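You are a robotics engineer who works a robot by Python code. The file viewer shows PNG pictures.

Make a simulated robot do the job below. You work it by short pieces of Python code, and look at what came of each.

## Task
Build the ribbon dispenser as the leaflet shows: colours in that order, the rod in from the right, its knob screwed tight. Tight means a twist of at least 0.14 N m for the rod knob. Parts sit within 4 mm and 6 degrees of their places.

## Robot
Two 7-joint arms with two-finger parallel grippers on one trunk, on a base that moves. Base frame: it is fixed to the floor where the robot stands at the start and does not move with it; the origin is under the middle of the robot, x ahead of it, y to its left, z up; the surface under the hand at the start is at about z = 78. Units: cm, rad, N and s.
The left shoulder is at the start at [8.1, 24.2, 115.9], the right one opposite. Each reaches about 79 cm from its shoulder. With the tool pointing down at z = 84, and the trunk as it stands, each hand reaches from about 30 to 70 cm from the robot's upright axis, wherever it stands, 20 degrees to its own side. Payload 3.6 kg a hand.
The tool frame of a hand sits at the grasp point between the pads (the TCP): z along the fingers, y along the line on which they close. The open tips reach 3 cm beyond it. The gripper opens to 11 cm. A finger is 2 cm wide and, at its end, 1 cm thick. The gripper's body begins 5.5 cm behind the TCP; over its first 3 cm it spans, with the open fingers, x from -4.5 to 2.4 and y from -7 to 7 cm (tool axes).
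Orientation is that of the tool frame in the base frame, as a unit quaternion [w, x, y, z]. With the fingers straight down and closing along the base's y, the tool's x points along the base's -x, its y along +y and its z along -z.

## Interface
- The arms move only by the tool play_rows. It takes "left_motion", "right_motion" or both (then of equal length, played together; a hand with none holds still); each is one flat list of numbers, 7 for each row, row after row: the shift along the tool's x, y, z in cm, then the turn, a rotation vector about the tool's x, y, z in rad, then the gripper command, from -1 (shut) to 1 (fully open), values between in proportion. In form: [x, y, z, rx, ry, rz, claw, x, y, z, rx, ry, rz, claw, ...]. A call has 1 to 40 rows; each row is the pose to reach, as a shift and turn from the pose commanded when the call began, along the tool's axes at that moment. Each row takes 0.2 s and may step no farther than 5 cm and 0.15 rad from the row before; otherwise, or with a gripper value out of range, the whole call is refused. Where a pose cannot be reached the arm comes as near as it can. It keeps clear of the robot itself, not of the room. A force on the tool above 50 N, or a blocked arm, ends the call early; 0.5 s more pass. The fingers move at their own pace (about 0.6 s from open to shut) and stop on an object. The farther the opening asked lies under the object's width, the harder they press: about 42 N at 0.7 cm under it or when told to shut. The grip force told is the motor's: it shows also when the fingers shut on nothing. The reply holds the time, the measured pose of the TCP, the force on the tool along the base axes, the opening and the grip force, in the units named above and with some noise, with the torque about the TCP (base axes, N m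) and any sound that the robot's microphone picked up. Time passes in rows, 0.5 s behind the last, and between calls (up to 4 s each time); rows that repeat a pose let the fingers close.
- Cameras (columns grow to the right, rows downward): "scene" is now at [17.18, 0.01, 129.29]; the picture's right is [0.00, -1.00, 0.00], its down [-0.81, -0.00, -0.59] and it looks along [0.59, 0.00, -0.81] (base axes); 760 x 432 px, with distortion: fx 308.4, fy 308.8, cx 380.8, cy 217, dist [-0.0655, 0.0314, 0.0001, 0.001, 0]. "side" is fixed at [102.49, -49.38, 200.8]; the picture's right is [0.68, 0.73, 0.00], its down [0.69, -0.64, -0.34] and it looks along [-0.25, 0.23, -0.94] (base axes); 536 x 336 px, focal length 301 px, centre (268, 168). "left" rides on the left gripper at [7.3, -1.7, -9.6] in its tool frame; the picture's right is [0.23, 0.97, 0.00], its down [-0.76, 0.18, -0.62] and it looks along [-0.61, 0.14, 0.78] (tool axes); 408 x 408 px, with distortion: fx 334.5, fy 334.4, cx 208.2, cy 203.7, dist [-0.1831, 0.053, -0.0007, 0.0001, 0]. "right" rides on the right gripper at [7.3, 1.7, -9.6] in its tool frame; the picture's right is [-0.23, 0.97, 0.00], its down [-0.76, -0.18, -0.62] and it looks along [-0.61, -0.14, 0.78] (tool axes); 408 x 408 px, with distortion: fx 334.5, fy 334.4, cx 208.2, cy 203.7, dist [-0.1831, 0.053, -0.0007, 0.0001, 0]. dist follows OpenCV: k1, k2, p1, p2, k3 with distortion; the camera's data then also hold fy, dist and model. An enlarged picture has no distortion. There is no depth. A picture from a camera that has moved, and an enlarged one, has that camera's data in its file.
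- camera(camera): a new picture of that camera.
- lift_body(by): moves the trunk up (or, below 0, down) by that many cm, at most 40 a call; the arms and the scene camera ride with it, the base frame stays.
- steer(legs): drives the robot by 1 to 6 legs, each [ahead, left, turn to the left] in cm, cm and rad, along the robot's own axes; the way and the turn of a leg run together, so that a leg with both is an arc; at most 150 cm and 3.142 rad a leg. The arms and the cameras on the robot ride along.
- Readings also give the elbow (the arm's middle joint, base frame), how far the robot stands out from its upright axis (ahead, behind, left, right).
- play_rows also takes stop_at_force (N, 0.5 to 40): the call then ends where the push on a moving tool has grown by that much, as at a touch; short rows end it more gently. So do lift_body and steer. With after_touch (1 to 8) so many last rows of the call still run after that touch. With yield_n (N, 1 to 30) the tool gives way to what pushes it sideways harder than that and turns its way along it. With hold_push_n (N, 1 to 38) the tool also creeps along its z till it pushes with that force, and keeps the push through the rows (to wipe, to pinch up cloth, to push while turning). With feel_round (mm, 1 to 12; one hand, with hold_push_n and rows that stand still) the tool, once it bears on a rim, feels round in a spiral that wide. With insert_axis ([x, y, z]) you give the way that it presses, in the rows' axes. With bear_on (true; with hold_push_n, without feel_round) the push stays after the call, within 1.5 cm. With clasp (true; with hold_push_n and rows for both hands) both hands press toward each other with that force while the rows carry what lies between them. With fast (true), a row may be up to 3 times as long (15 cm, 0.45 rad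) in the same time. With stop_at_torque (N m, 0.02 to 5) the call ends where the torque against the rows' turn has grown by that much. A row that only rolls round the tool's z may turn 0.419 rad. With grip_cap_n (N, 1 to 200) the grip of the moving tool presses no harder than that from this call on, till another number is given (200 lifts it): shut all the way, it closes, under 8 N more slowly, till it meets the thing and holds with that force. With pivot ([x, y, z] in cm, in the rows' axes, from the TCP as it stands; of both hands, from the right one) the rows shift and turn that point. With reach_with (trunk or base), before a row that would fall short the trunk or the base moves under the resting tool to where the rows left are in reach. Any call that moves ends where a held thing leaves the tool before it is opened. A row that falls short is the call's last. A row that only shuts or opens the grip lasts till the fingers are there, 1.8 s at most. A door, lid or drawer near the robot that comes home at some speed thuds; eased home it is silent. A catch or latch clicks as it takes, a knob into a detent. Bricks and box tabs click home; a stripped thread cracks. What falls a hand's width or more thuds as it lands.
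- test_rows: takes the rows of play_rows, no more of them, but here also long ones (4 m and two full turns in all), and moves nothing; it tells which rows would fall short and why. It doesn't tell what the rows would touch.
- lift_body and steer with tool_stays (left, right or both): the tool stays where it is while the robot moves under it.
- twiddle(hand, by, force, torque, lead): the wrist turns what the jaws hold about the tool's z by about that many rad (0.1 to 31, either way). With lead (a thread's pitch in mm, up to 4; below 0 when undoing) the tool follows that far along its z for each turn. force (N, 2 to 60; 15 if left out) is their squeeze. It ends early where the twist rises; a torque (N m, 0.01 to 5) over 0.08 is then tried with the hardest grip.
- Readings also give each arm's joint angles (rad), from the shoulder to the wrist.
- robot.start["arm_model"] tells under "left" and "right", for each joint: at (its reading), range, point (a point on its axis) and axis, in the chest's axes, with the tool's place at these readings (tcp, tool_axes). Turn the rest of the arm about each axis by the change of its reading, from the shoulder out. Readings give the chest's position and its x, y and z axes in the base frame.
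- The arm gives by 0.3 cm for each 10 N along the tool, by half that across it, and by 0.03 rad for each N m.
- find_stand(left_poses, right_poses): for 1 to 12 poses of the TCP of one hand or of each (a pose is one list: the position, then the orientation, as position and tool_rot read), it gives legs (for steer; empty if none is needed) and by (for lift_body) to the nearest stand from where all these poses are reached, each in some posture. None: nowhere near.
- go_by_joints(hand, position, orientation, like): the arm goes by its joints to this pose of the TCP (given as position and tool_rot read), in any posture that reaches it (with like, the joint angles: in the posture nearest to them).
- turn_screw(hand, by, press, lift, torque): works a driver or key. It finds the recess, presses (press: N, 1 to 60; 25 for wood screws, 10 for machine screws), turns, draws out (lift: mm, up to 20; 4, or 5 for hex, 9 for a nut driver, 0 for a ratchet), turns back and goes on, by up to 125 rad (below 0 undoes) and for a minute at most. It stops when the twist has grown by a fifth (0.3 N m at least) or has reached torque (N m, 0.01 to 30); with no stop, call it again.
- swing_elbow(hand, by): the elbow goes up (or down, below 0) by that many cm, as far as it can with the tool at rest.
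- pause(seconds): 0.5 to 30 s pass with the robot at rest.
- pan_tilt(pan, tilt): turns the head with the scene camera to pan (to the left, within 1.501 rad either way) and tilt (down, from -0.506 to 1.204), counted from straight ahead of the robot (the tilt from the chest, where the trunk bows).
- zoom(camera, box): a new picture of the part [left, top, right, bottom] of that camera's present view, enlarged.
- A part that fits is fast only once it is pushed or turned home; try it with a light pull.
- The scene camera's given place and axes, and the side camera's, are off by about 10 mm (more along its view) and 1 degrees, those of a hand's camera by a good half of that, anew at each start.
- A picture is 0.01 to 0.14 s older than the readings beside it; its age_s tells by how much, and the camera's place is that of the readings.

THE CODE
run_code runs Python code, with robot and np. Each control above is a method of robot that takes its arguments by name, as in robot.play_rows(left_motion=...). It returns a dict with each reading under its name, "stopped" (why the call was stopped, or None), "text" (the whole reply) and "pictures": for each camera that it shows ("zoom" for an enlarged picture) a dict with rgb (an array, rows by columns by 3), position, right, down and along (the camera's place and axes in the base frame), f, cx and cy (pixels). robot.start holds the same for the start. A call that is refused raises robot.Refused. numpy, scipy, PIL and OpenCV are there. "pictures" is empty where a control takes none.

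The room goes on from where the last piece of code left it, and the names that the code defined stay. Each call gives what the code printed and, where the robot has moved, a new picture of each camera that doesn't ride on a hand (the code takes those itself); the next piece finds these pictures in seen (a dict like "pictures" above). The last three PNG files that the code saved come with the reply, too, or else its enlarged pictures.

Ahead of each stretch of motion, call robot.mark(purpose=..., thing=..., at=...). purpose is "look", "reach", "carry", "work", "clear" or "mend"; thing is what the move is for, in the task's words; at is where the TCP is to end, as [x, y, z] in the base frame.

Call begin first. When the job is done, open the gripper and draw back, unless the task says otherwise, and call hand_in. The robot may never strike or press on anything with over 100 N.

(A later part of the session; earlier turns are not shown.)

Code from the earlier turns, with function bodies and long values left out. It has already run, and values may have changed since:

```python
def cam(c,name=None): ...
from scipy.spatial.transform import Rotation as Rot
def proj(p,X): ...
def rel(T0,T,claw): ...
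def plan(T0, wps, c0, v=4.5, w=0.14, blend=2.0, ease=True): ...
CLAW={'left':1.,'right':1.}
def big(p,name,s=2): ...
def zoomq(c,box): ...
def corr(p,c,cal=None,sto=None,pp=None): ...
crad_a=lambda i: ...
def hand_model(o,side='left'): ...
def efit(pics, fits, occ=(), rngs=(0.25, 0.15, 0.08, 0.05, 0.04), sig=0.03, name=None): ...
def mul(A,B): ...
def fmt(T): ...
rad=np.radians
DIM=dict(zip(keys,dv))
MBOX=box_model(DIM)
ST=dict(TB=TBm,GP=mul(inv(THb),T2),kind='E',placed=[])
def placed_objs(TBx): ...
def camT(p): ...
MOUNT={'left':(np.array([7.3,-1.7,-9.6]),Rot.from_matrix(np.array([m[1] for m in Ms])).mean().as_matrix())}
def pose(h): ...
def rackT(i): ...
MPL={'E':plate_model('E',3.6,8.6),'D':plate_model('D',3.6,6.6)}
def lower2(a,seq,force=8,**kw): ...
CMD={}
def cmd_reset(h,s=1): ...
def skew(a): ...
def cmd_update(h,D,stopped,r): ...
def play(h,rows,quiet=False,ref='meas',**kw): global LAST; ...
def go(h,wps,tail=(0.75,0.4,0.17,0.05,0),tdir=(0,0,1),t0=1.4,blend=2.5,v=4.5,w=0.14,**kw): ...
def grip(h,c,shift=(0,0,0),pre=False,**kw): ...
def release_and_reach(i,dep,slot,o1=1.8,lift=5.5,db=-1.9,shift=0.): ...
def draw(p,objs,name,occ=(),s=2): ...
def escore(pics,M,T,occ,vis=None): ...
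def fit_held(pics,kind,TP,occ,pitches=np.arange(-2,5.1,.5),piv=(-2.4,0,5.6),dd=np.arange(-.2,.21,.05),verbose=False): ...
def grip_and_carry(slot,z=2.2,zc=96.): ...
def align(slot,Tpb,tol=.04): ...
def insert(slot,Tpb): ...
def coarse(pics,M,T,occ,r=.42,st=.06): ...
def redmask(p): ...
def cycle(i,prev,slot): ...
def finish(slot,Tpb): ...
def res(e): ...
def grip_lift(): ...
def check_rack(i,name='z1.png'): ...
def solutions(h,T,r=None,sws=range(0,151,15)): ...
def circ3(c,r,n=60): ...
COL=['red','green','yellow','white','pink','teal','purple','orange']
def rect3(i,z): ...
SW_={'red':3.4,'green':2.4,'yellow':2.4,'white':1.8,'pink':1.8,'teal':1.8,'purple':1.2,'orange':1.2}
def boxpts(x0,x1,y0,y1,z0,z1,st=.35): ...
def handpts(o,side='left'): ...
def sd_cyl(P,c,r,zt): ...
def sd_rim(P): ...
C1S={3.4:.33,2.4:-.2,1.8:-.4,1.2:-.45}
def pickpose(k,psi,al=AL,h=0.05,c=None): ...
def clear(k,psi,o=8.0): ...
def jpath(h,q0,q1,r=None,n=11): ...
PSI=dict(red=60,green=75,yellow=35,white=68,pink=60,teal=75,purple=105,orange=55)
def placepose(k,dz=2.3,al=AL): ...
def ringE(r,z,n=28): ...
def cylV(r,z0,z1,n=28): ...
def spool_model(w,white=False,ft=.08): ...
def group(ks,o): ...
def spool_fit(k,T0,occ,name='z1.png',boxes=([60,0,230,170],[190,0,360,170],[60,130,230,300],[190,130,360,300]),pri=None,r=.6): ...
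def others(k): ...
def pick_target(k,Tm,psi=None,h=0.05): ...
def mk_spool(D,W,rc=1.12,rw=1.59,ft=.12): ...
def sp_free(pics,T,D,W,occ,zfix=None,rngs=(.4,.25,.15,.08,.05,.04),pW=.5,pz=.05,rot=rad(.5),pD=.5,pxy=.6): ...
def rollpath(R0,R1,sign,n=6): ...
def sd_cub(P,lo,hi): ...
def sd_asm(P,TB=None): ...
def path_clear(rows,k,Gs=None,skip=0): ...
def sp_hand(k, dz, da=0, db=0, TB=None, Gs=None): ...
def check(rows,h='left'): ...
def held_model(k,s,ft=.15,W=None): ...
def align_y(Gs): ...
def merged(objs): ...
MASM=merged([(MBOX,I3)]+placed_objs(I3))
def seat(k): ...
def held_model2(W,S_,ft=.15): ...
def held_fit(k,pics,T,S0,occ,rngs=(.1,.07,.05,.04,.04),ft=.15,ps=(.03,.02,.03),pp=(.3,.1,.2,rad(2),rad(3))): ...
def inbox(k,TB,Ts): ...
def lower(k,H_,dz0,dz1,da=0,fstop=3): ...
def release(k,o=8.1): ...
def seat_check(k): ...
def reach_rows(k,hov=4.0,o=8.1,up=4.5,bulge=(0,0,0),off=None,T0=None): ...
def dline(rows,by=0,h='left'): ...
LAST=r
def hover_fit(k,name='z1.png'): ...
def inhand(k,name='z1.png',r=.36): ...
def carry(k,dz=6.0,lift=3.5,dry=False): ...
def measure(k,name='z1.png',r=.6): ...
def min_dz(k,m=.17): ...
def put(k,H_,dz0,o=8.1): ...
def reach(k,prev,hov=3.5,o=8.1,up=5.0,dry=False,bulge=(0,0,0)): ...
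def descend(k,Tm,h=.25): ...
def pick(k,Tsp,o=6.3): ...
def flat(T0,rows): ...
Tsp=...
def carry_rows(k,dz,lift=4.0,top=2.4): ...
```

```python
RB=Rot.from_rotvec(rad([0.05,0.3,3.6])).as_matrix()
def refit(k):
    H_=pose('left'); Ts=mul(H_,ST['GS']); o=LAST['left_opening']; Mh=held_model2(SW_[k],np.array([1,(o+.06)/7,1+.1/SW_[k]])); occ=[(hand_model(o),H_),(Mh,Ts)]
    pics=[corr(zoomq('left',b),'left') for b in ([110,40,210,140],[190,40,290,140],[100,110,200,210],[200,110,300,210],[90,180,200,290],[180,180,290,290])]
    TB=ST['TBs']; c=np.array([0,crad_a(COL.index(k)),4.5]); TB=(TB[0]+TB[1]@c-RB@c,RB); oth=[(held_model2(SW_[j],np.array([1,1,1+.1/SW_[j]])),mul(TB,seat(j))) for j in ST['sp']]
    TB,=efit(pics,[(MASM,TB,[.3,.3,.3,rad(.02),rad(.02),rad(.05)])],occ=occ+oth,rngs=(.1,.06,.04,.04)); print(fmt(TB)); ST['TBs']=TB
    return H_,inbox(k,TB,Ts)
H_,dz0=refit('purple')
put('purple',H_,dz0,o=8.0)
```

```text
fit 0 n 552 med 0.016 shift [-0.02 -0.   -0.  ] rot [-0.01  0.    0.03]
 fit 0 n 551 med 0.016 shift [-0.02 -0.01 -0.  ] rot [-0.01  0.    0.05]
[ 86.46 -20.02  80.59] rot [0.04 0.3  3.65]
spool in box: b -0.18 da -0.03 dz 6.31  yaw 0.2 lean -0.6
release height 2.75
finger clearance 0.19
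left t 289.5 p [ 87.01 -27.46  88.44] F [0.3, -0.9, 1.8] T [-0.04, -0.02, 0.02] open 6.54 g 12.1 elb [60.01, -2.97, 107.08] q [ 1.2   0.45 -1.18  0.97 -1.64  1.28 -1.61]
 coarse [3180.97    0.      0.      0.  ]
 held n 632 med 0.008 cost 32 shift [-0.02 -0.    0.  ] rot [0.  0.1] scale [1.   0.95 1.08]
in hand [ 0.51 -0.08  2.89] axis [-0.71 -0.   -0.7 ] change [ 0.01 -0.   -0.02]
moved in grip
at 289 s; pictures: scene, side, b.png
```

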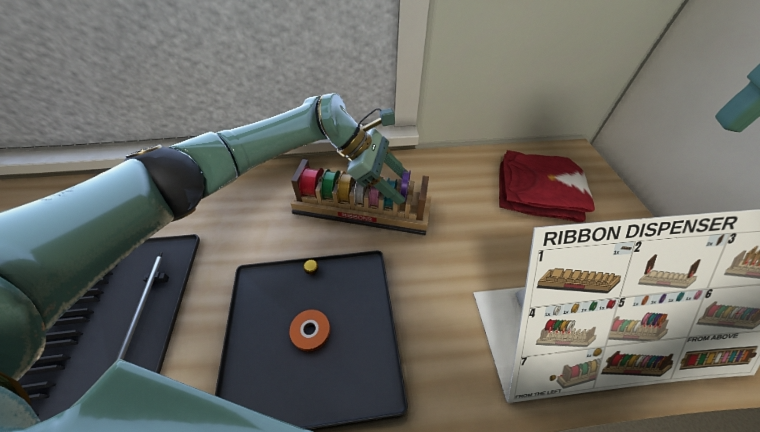

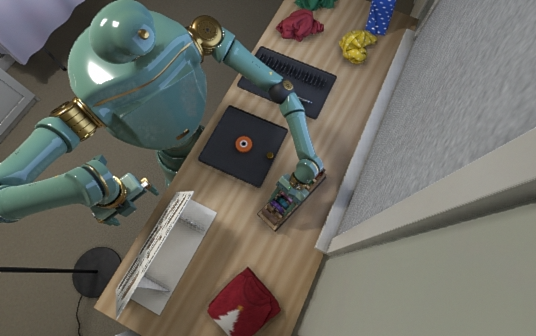

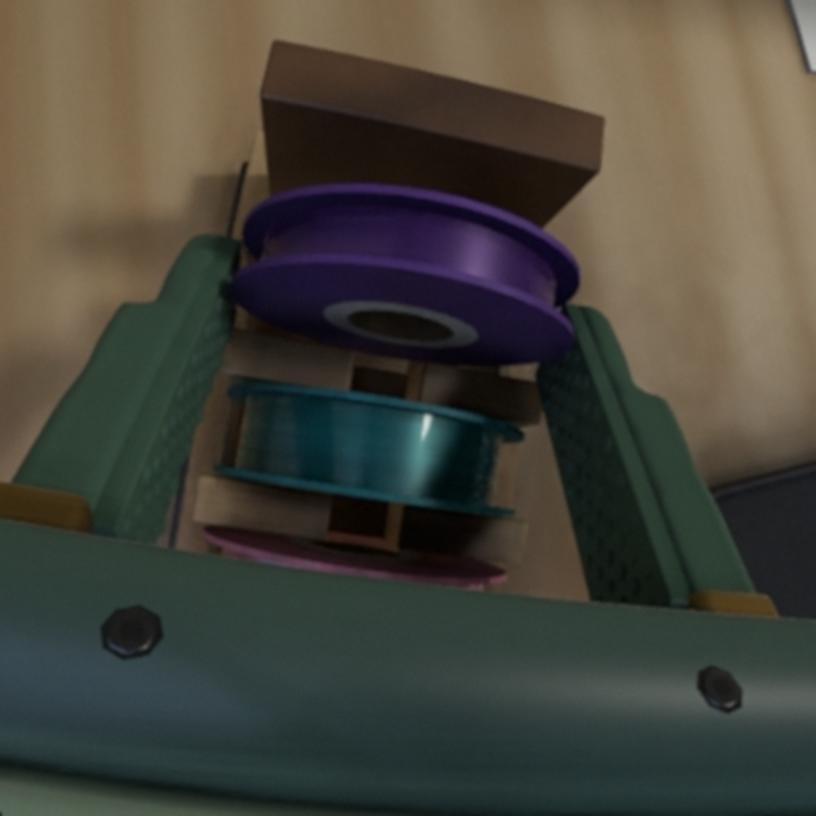

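```python
print(np.linalg.norm(ST['GS'][1],axis=0), np.linalg.norm(pose('left')[1],axis=0), np.linalg.norm(CMD['left'][1],axis=0), np.linalg.norm(MOUNT['left'][1],axis=0))
big(zoomq('scene',[365,160,435,220]),'a.png',2)
H_,dz=refit('purple')
```

```text
[1. 1. 1.] [1. 1. 1.] [0.98 0.99 0.98] [1. 1. 1.]
 fit 0 n 378 med 0.011 shift [-0.06 -0.05 -0.14] rot [-1.17  0.   -0.  ]
 fit 0 n 376 med 0.010 shift [-0.06 -0.05 -0.14] rot [-1.16  0.   -0.  ]
[ 86.41 -20.07  80.45] rot [-1.11  0.27  3.6 ]
spool in box: b 0.05 da -0.11 dz 2.94  yaw -0.2 lean 1.0
at 289 s; pictures: a.png
```

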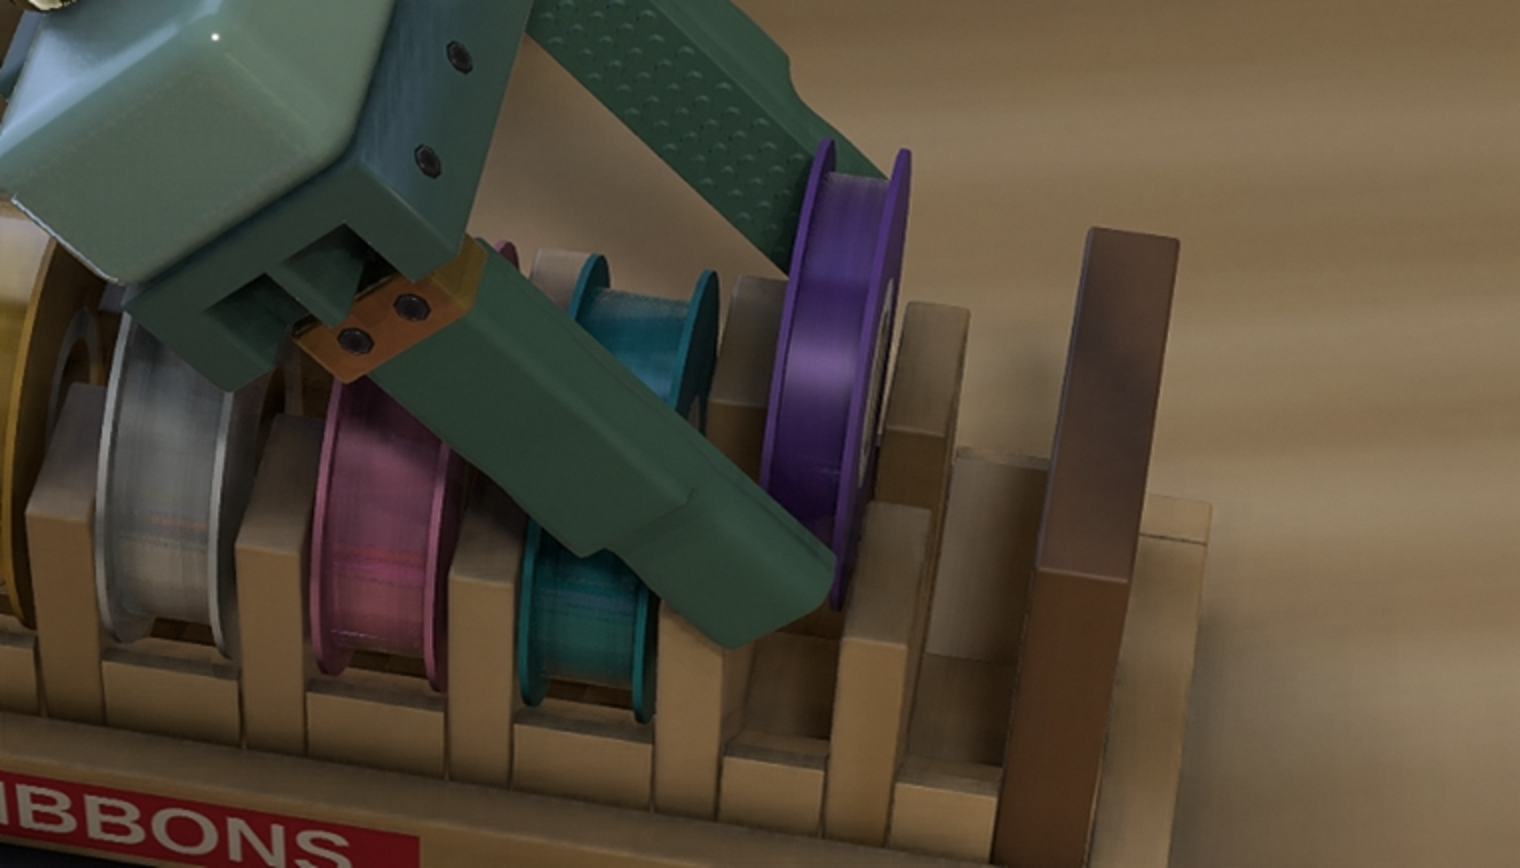

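```python
def orth(R): U,_,Vt=np.linalg.svd(R); return U@Vt
def mul(A,B): return (A[0]+A[1]@B[0],orth(A[1]@B[1]))
CMD['left']=(CMD['left'][0],orth(CMD['left'][1])); ST['GS']=(ST['GS'][0],orth(ST['GS'][1])); ST['TBs']=(np.array([86.44,-20.0,80.74]),RB)
print(fmt(CMD['left']),fmt(pose('left')))
release('purple',8.0); big(cam('left'),'b.png',2); big(zoomq('scene',[365,160,435,220]),'a.png',2)
print([(psi,round(clear('orange',psi,8.0)[0],2),clear('orange',psi,8.0)[1]) for psi in range(30,100,10)])
OFF=np.array([-.55,-.25,0]); reach('orange','purple',o=8.0,up=6,hov=3.0,dry=True)
```

```text
[ 86.78 -27.27  88.32] rot [104.5  -98.07  42.7 ] [ 86.88 -27.35  88.37] rot [104.28 -98.02  42.97]
left t 290.1 p [ 86.9  -27.33  88.27] F [0.2, -0.6, -0.4] T [-0.01, 0.04, -0.02] open 8.06 g 0.0 elb [60.01, -2.97, 107.08] q [ 1.2   0.45 -1.19  0.98 -1.64  1.28 -1.61]
[(30, np.float64(2.08), 'knob'), (40, np.float64(2.41), 'rim'), (50, np.float64(2.61), 'rim'), (60, np.float64(3.46), 'rim'), (70, np.float64(2.91), 'rim'), (80, np.float64(2.51), 'rim'), (90, np.float64(2.38), 'rim')]
asm1.5 asm4.2 asm3.5 asm2.7 asm2.3 asm2.7 asm3.6 asm4.5 asm5.7 asm7.5 rim7.6 rim7.1 rim7.0 kno6.4 kno6.2 ora5.7 ora4.6 ora4.1 ora3.7 ora3.2 ora3.0 ora2.9 ora2.4 ora2.1 ora1.9 ora1.9
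54 52 51 50 49 48 47 46 45 44 43 42 41 40 40 39 38 38 37 37 37 37 37 37 37 37
26 every row is in reach
at 290 s; pictures: scene, side, b.png, a.png
```

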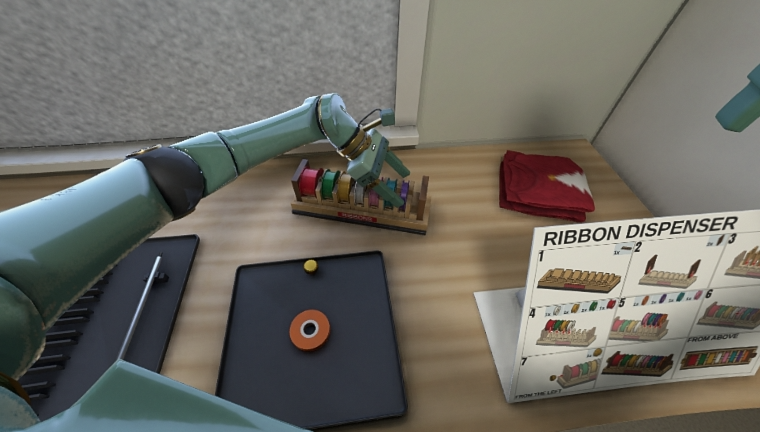

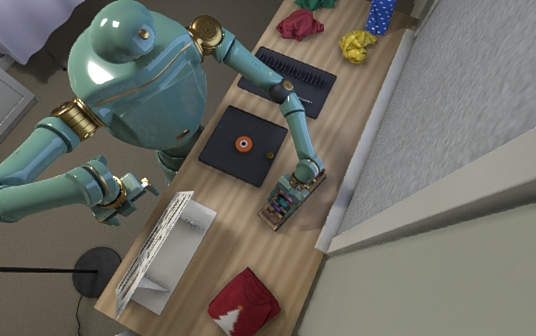

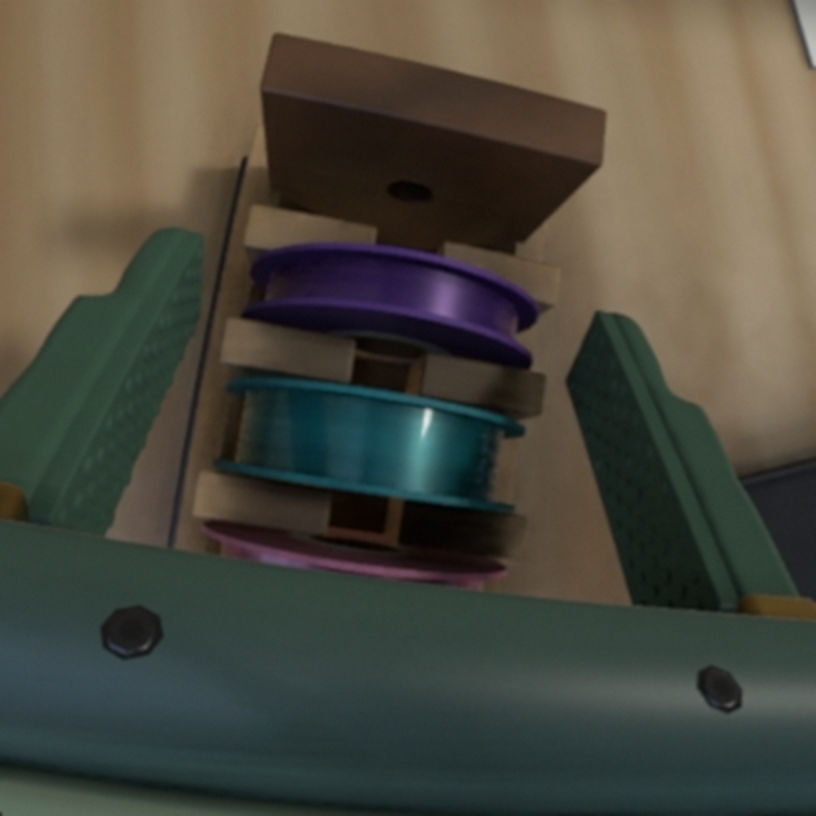

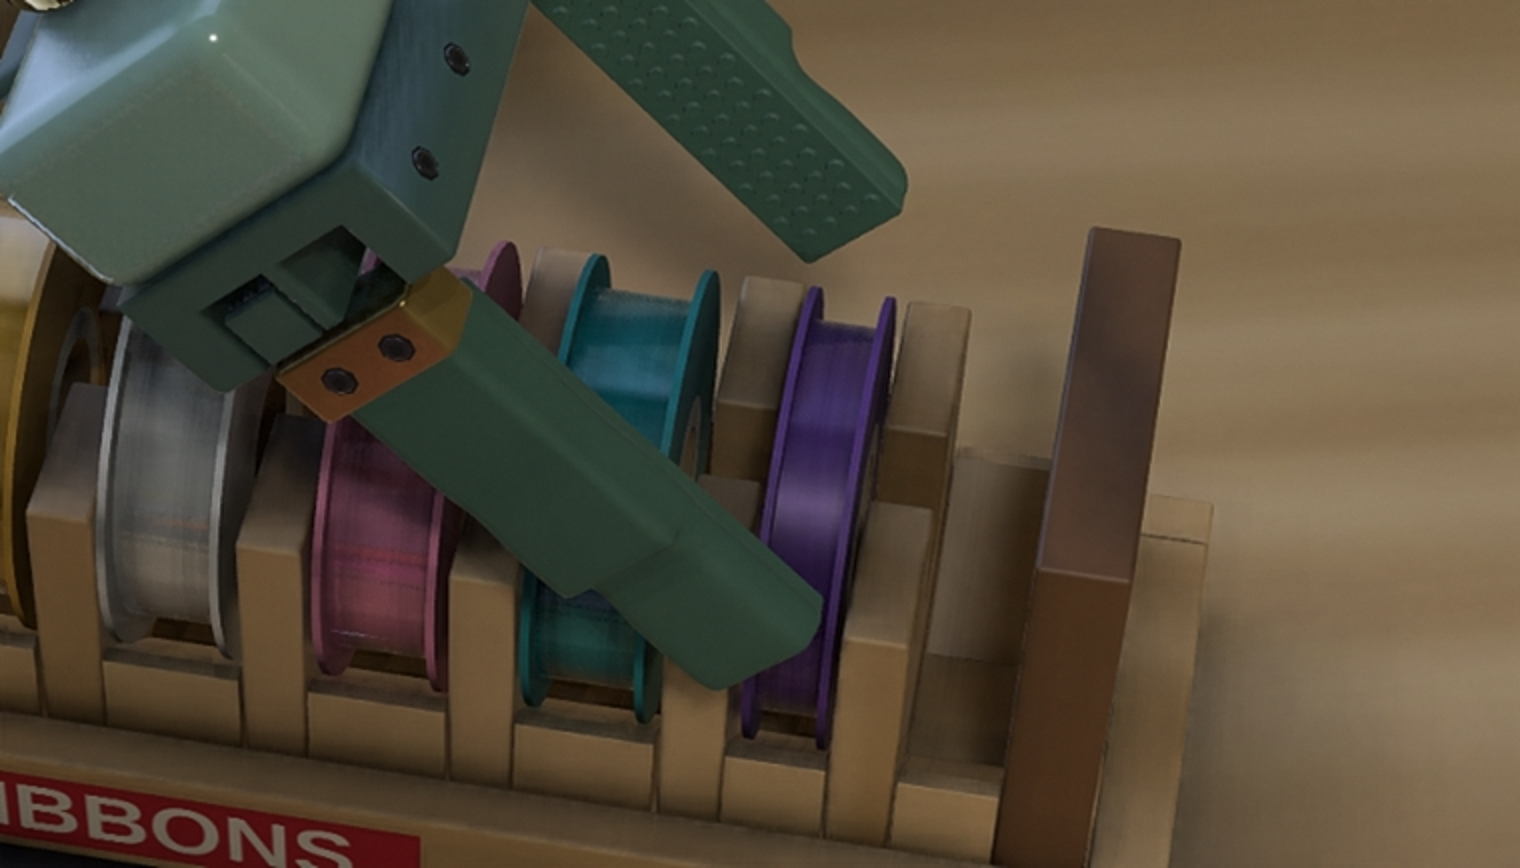

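```python
if reach('orange','purple',o=8.0,up=6,hov=3.0): Tsp=hover_fit('orange')
```

```text
asm1.5 asm4.2 asm3.5 asm2.7 asm2.3 asm2.7 asm3.6 asm4.5 asm5.7 asm7.5 rim7.6 rim7.1 rim7.0 kno6.4 kno6.2 ora5.7 ora4.6 ora4.1 ora3.7 ora3.2 ora3.0 ora2.9 ora2.4 ora2.1 ora1.9 ora1.9
54 52 51 50 49 48 47 46 45 44 43 42 41 40 40 39 38 38 37 37 37 37 37 37 37 37
26 every row is in reach
left t 295.5 p [ 56.44 -18.48  84.22] F [0.2, -0.6, -0.2] T [0.01, 0.0, 0.0] open 8.06 g 0.0 elb [46.03, 12.99, 107.56] q [ 0.83  1.08 -1.28  1.96 -1.68  1.34  1.2 ]
 coarse [2445.96    0.      0.16]
 held n 595 med 0.004 cost 25 shift [ 0.01 -0.03  0.04] rot [0.  0.2] scale [1.   1.   1.06]
W 1.28 offset [-0.52 -0.31  0.16] in hand [ 2.66 -0.07  4.93]
at 296 s; pictures: scene, side, z1.png
```

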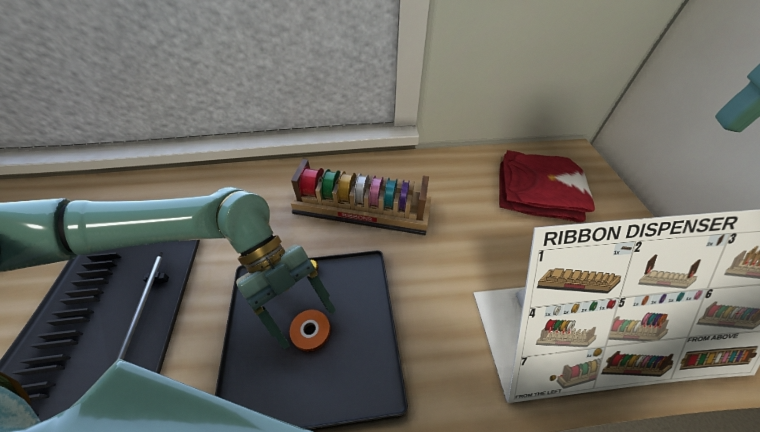

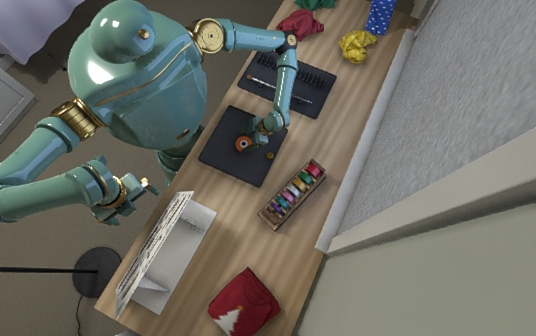

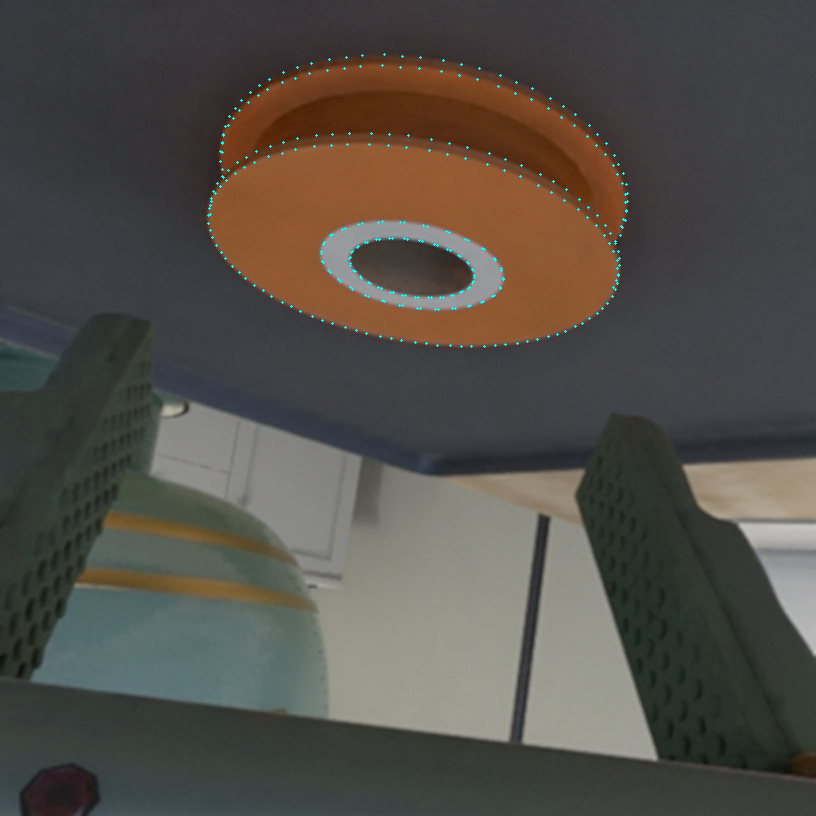

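```python
if pick('orange',Tsp) and carry('orange',dz=7.7,lift=4.0):
    H_,dz0=measure('orange'); H_,dz0=refit('orange'); big(zoomq('scene',[375,140,455,215]),'b.png',2)
```

```text
left t 297.6 p [ 56.34 -18.59  81.32] F [0.0, 0.1, -0.2] T [-0.01, 0.0, 0.01] open 8.06 g 0.0 elb [46.3, 11.97, 106.06] q [ 0.79  1.03 -1.3   1.88 -1.69  1.31  1.15]
left to go 0.01
left t 298.1 p [ 56.38 -18.59  81.27] F [-0.7, 0.8, 0.3] T [-0.01, 0.0, -0.03] open 6.56 g 10.2 elb [46.05, 11.84, 106.18] q [ 0.79  1.03 -1.3   1.87 -1.69  1.31  1.15]
 coarse [3019.24    0.     -0.      0.  ]
 held n 629 med 0.005 cost 27 shift [ 0.15  0.01 -0.03] rot [-0.1 -0.1] scale [1.   0.96 1.08]
in hand [ 0.51 -0.07  2.9 ] axis [-0.71  0.01 -0.71] change [-0.08  0.01  0.13]
tab0.2 tab0.9 tab2.6 tab4.6 tab5.3 tab6.0 tab6.6 tab7.2 tab7.8 tab8.3 rim8.6 rim8.8 rim9.1 asm8.2 asm6.8 asm5.8 asm5.1 asm4.3 asm3.8 asm3.3 asm3.1 asm2.5 asm1.5 asm1.0 asm0.7 asm0.7
39 38 37 37 37 37 38 39 39 40 41 42 43 44 45 46 47 48 49 50 51 53 53 53 53 53
26 every row is in reach
left t 303.4 p [ 87.14 -29.89  93.15] F [0.5, -0.6, -0.9] T [0.02, 0.0, 0.02] open 6.51 g 13.8 elb [61.11, -3.01, 109.02] q [ 1.28  0.44 -1.2   1.06 -1.67  1.31 -1.47]
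 coarse [2986.91    0.      0.      0.  ]
 held n 627 med 0.007 cost 26 shift [ 0.  0. -0.] rot [-0.   0.1] scale [1.   0.95 1.08]
in hand [ 0.51 -0.07  2.9 ] axis [-0.71  0.01 -0.7 ] change [0. 0. 0.]
 coarse [1703.65    0.1    -0.  ]
 fit 0 n 364 med 0.009 shift [-0.01 -0.08 -0.11] rot [-0.64 -0.06 -0.09]
TB [ 86.34 -20.1   80.65] rot [-0.59  0.22  3.51]
spool in box: b 0.18 da -0.03 dz 7.61  yaw 0.4 lean 0.7
 fit 0 n 468 med 0.010 shift [ 0.01 -0.01 -0.  ] rot [-0.   -0.   -0.01]
 fit 0 n 469 med 0.010 shift [ 0.01 -0.01 -0.  ] rot [-0.   -0.   -0.01]
[ 86.33 -20.05  80.79] rot [0.05 0.3  3.59]
spool in box: b 0.17 da 0.04 dz 7.61  yaw 0.3 lean 0.1
at 303 s; pictures: scene, side, a.png, z1.png, b.png
```

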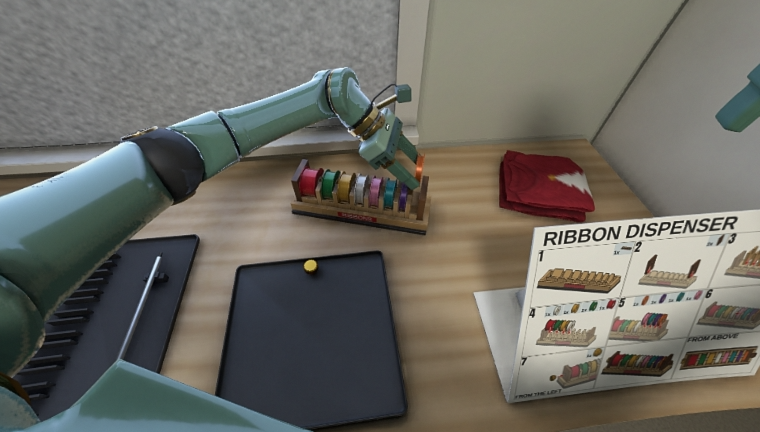

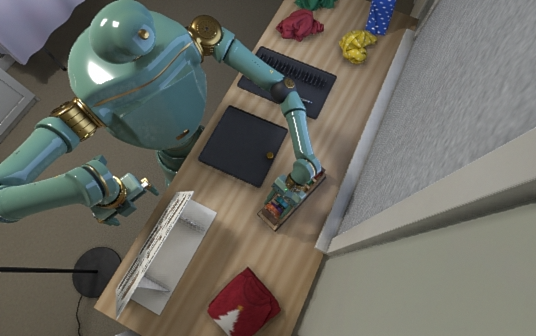

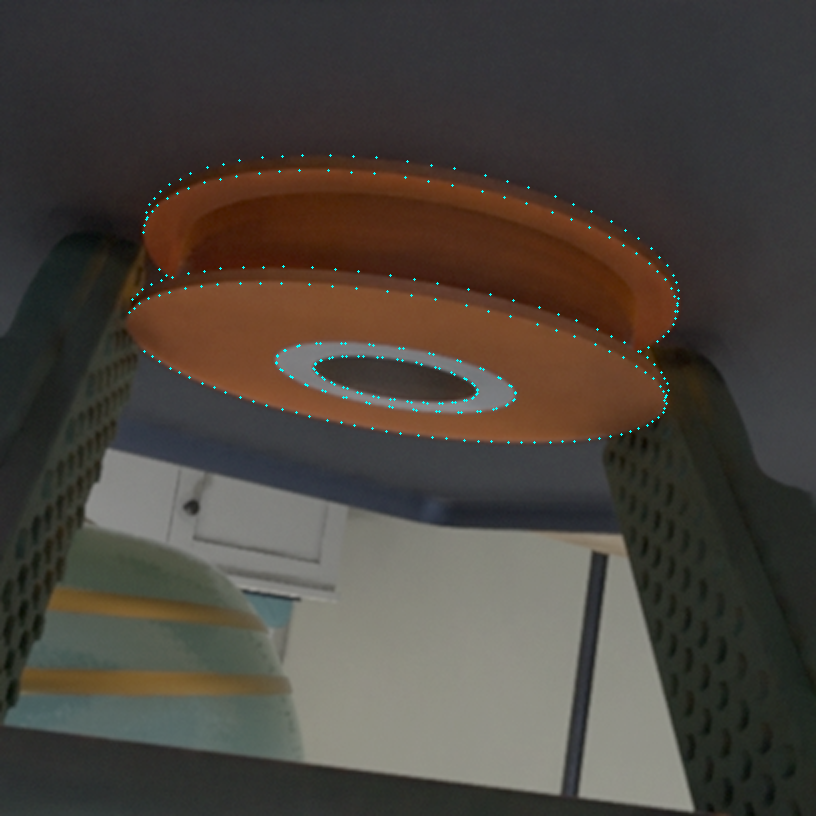

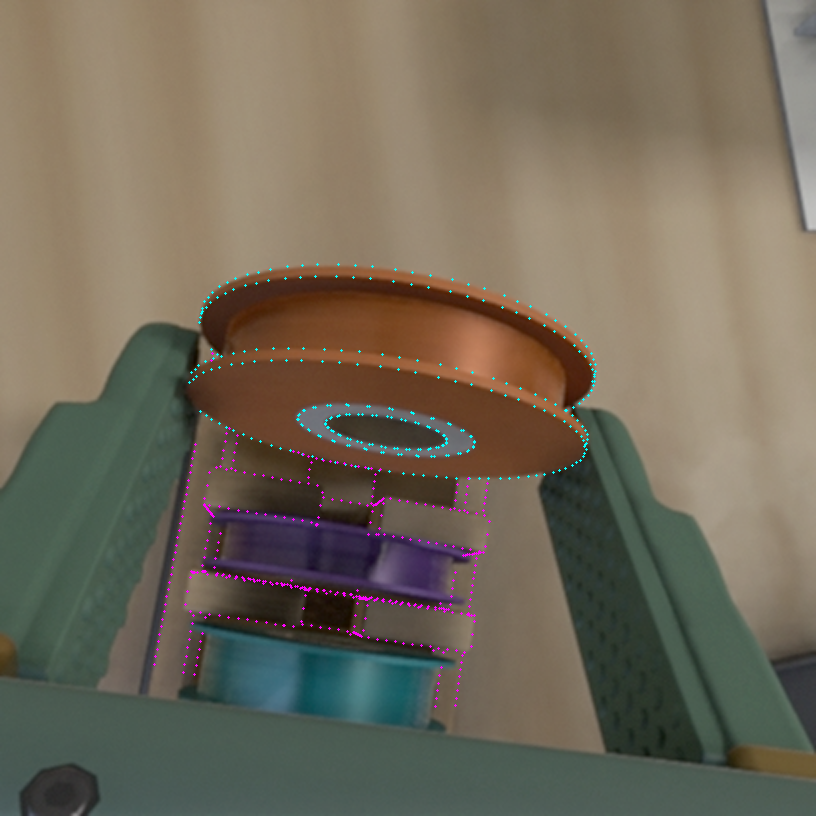

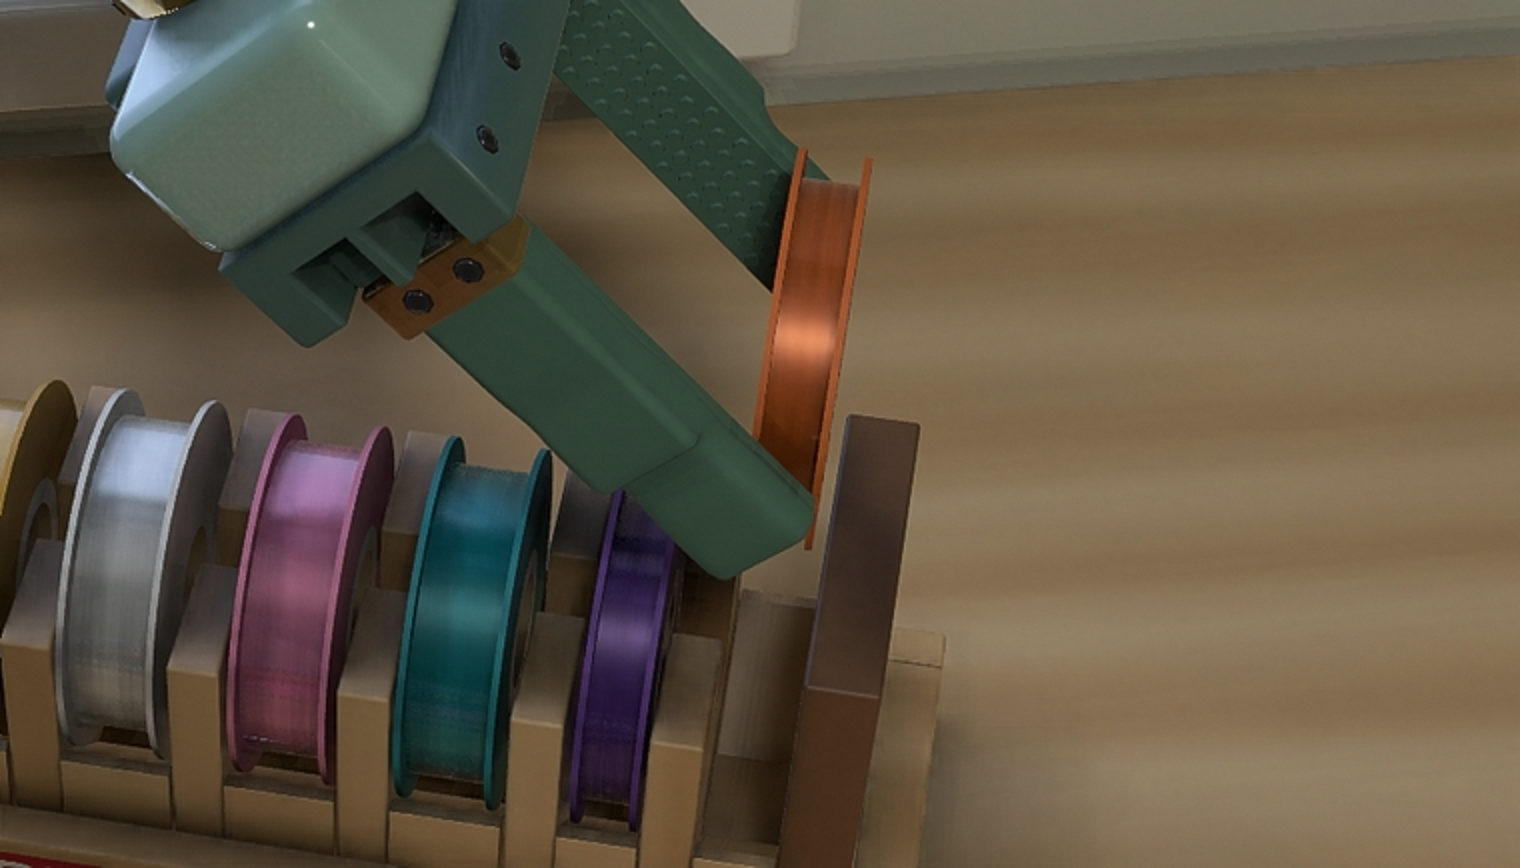

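```python
ps=[corr(zoomq('scene',b),'scene') for b in ([385,150,445,184],[385,178,445,212],[380,200,440,234],[330,175,395,225])]
oth=[(held_model2(SW_[j],np.array([1,1,1+.1/SW_[j]])),mul(ST['TBs'],seat(j))) for j in ST['sp']]
Mh=held_model2(1.2,np.array([1,.95,1.083])); Ts=mul(H_,ST['GS']); hm=[(hand_model(6.5),H_)]
TBc=coarse(ps,MASM,ST['TBs'],hm+oth+[(Mh,Ts)],r=.9,st=.1); sh=TBc[0]-ST['TBs'][0]
oth=[(m,(T[0]+sh,T[1])) for m,T in oth]; hm=[(hand_model(6.5),(H_[0]+sh,H_[1]))]; Ts=(Ts[0]+sh,Ts[1])
TBc,=efit(ps,[(MASM,TBc,[.3,.3,.3,rad(.2),rad(.2),rad(.3)])],occ=hm+oth+[(Mh,Ts)],rngs=(.15,.1,.06,.05))
Ts2=coarse(ps[:2],Mh,Ts,hm,r=.4,st=.05)
Ts2,=efit(ps[:2],[(Mh,Ts2,[.1,.1,.3,rad(.3),rad(.3),1e-4])],occ=hm,rngs=(.1,.06,.05)); inbox('orange',TBc,Ts2)
po=placed_objs(TBc); idx=[[x[1] for x in ST['placed']].index(j) for j in (7,8)]
Tp=efit(ps,[(po[j][0],po[j][1],[.05,.1,.02,rad(.5),rad(.05),rad(.3)]) for j in idx],occ=hm+oth+[(MBOX,TBc),(Mh,Ts2)],rngs=(.1,.06,.05))
draw(corr(zoomq('scene',[375,145,455,225]),'scene'),[(Mh,Ts2),(MASM,TBc)],'a.png',occ=hm+oth)
```

```text
coarse [9229.54   -0.1    -0.1 ]
 fit 0 n 1993 med 0.012 shift [-0.01  0.04  0.04] rot [ 0.07  0.2  -0.  ]
 coarse [1484.72   -0.05   -0.1 ]
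 fit 0 n 254 med 0.005 shift [0.   0.   0.01] rot [-0.03 -0.35 -0.  ]
spool in box: b 0.21 da 0.09 dz 7.65  yaw 0.3 lean 0.3
 fit 0 n 232 med 0.012 shift [-0.01 -0.02 -0.  ] rot [-0.25 -0.01 -0.31]
 fit 1 n 195 med 0.015 shift [0.03 0.01 0.  ] rot [ 0.04 -0.01 -0.09]
at 303 s; pictures: a.png
```

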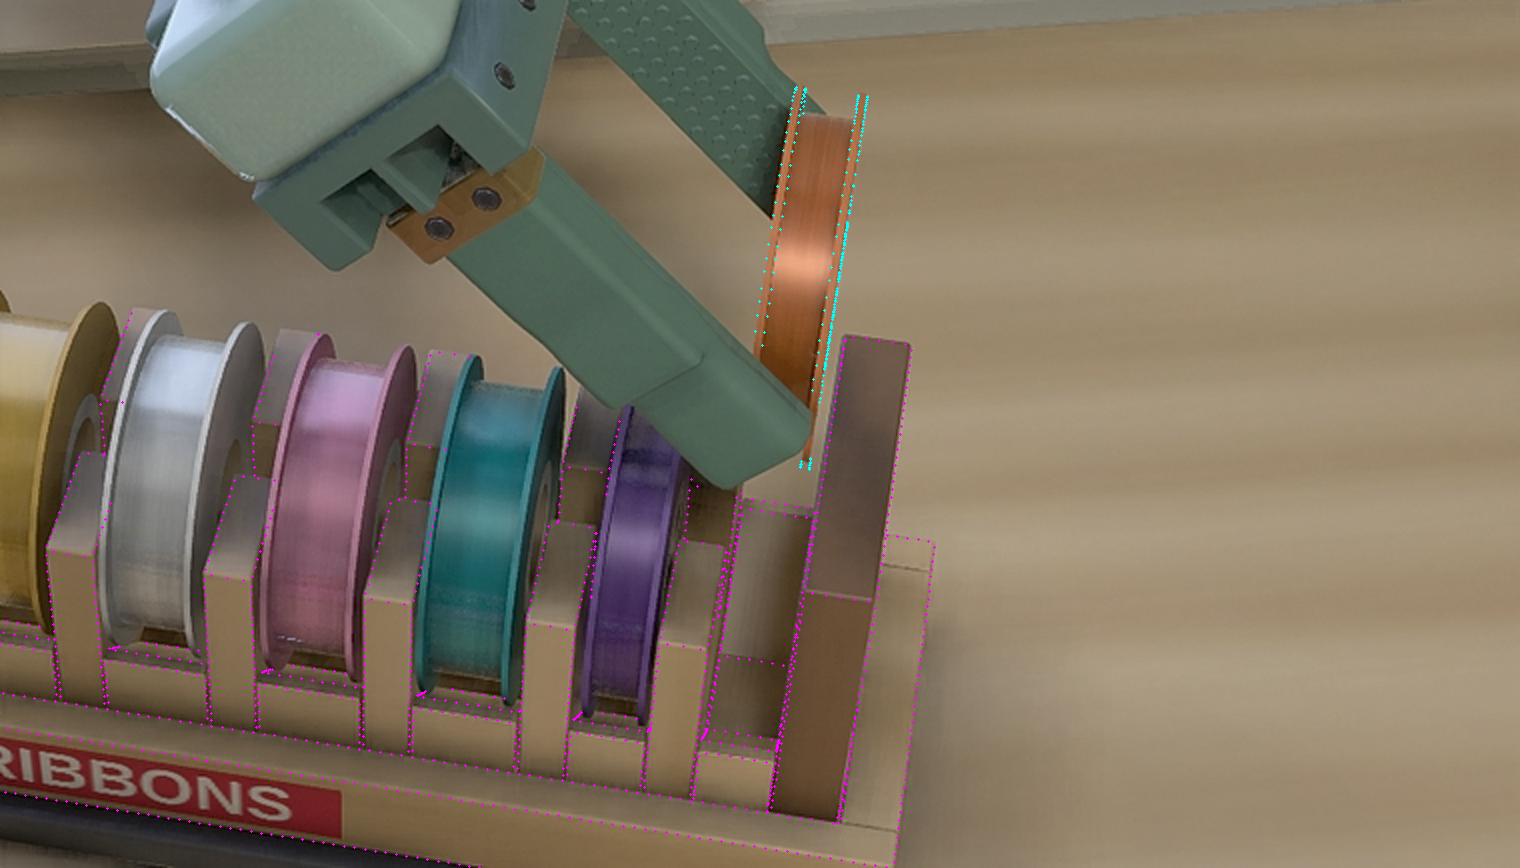

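```python
print(min_dz('orange'))
r=lower('orange',H_,dz0,2.9,da=-.03)
if not r['stopped']:
    release('orange',8.0)
big(cam('left'),'b.png',2); big(zoomq('scene',[280,140,450,240]),'a.png',2)
```

```text
2.75
finger clearance 0.30
left t 306.5 p [ 87.   -30.09  88.54] F [0.6, 0.6, 0.3] T [0.0, -0.02, 0.01] open 6.51 g 13.5 elb [60.24, -4.15, 107.25] q [ 1.21  0.4  -1.2   0.96 -1.65  1.26 -1.57]
left t 307.4 p [ 86.99 -30.13  88.49] F [-0.3, -0.3, -0.6] T [0.0, -0.01, 0.0] open 8.0 g 0.0 elb [60.53, -4.26, 106.95] q [ 1.21  0.39 -1.2   0.96 -1.65  1.26 -1.57]
at 307 s; pictures: scene, side, b.png, a.png
```

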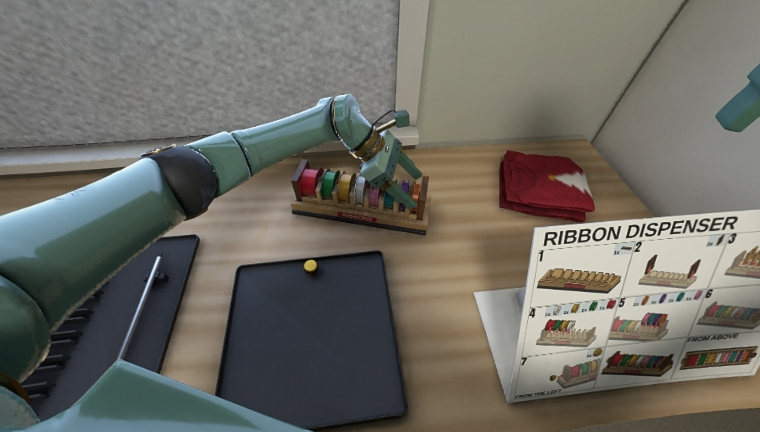

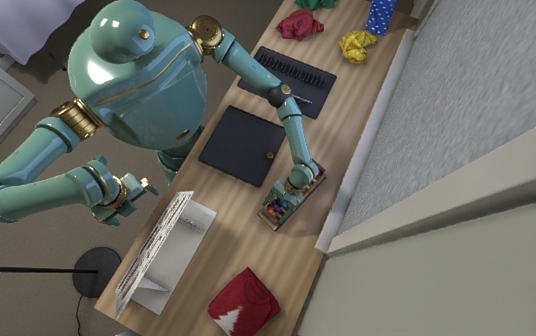

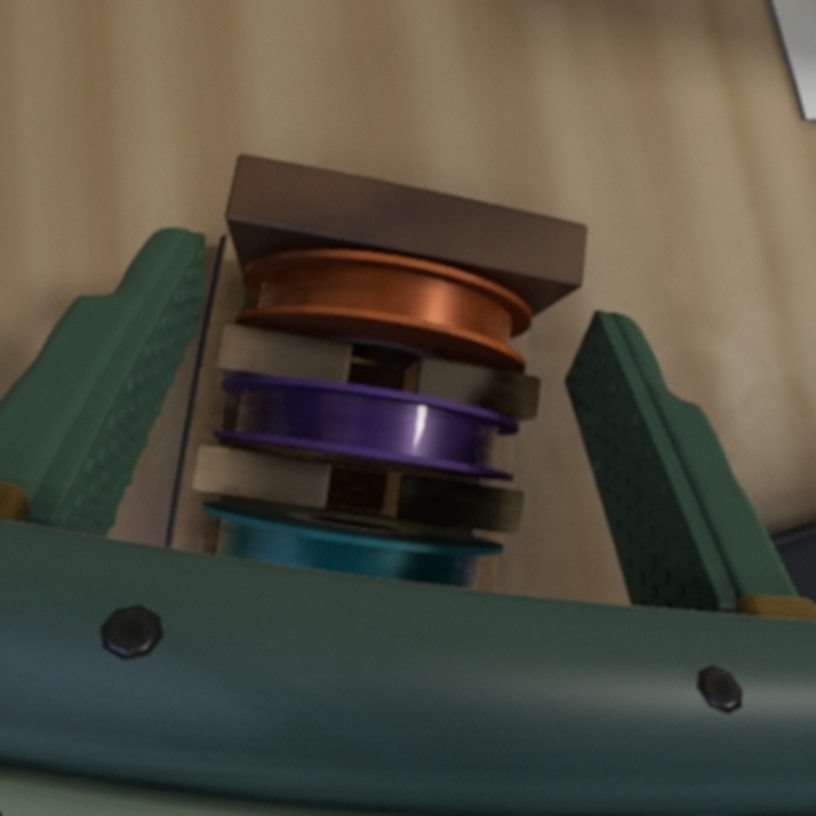

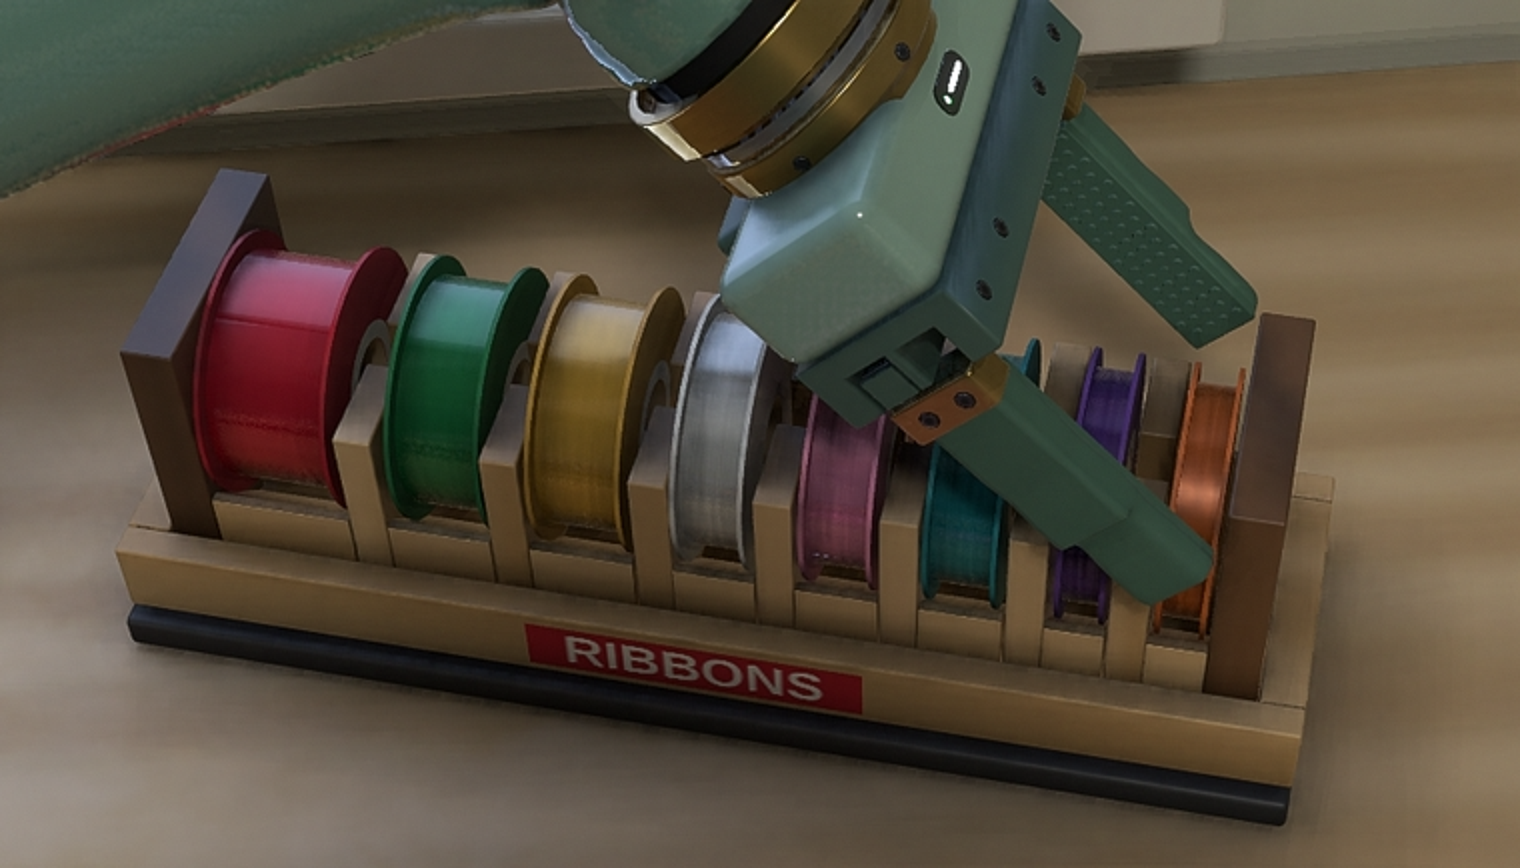

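```python
print(np.unique(np.round(MPL['D']['E'].reshape(-1,3)[:,[0,2]],2),axis=0)+[0,DIM['ZF']])
ps=corr(cam('scene'),'scene'); pS=corr(cam('side'),'side')
print(proj(ps,[[61.85,16.06,80.57],[33.8,5.3,80.6],[84.4,17,78],[84.4,17,84]]), proj(pS,[[61.85,16.06,80.57],[33.8,5.3,80.6],[84.4,17,78],[84.4,17,84]]))
big(zoomq('side',[235,55,335,118]),'a.png',3)
big(zoomq('side',[290,60,420,190]),'b.png',3)
big(zoomq('scene',[60,110,330,260]),'c.png',2)
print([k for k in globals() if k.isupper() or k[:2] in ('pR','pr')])
```

```text
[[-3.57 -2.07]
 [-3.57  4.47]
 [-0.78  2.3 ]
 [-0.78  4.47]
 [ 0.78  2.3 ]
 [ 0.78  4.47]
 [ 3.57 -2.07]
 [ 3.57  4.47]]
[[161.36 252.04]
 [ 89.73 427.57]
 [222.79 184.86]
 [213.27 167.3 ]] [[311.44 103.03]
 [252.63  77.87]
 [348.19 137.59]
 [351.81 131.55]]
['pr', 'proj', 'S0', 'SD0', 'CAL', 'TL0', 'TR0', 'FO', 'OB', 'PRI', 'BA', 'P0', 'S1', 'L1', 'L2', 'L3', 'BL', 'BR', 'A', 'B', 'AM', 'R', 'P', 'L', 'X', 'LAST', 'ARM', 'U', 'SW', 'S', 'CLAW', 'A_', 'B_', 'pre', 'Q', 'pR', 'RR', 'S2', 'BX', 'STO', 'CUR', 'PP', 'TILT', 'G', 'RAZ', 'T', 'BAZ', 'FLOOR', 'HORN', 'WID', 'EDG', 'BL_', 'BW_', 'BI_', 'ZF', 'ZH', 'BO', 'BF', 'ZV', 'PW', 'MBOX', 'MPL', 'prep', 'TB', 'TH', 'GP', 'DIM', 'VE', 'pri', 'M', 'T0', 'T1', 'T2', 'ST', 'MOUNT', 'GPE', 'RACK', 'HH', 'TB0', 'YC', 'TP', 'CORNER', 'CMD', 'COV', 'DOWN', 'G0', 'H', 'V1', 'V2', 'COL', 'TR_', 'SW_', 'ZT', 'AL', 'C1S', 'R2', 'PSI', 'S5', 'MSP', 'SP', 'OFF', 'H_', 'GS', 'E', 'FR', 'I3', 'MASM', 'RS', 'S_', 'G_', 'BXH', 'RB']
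at 307 s; pictures: a.png, b.png, c.png
```

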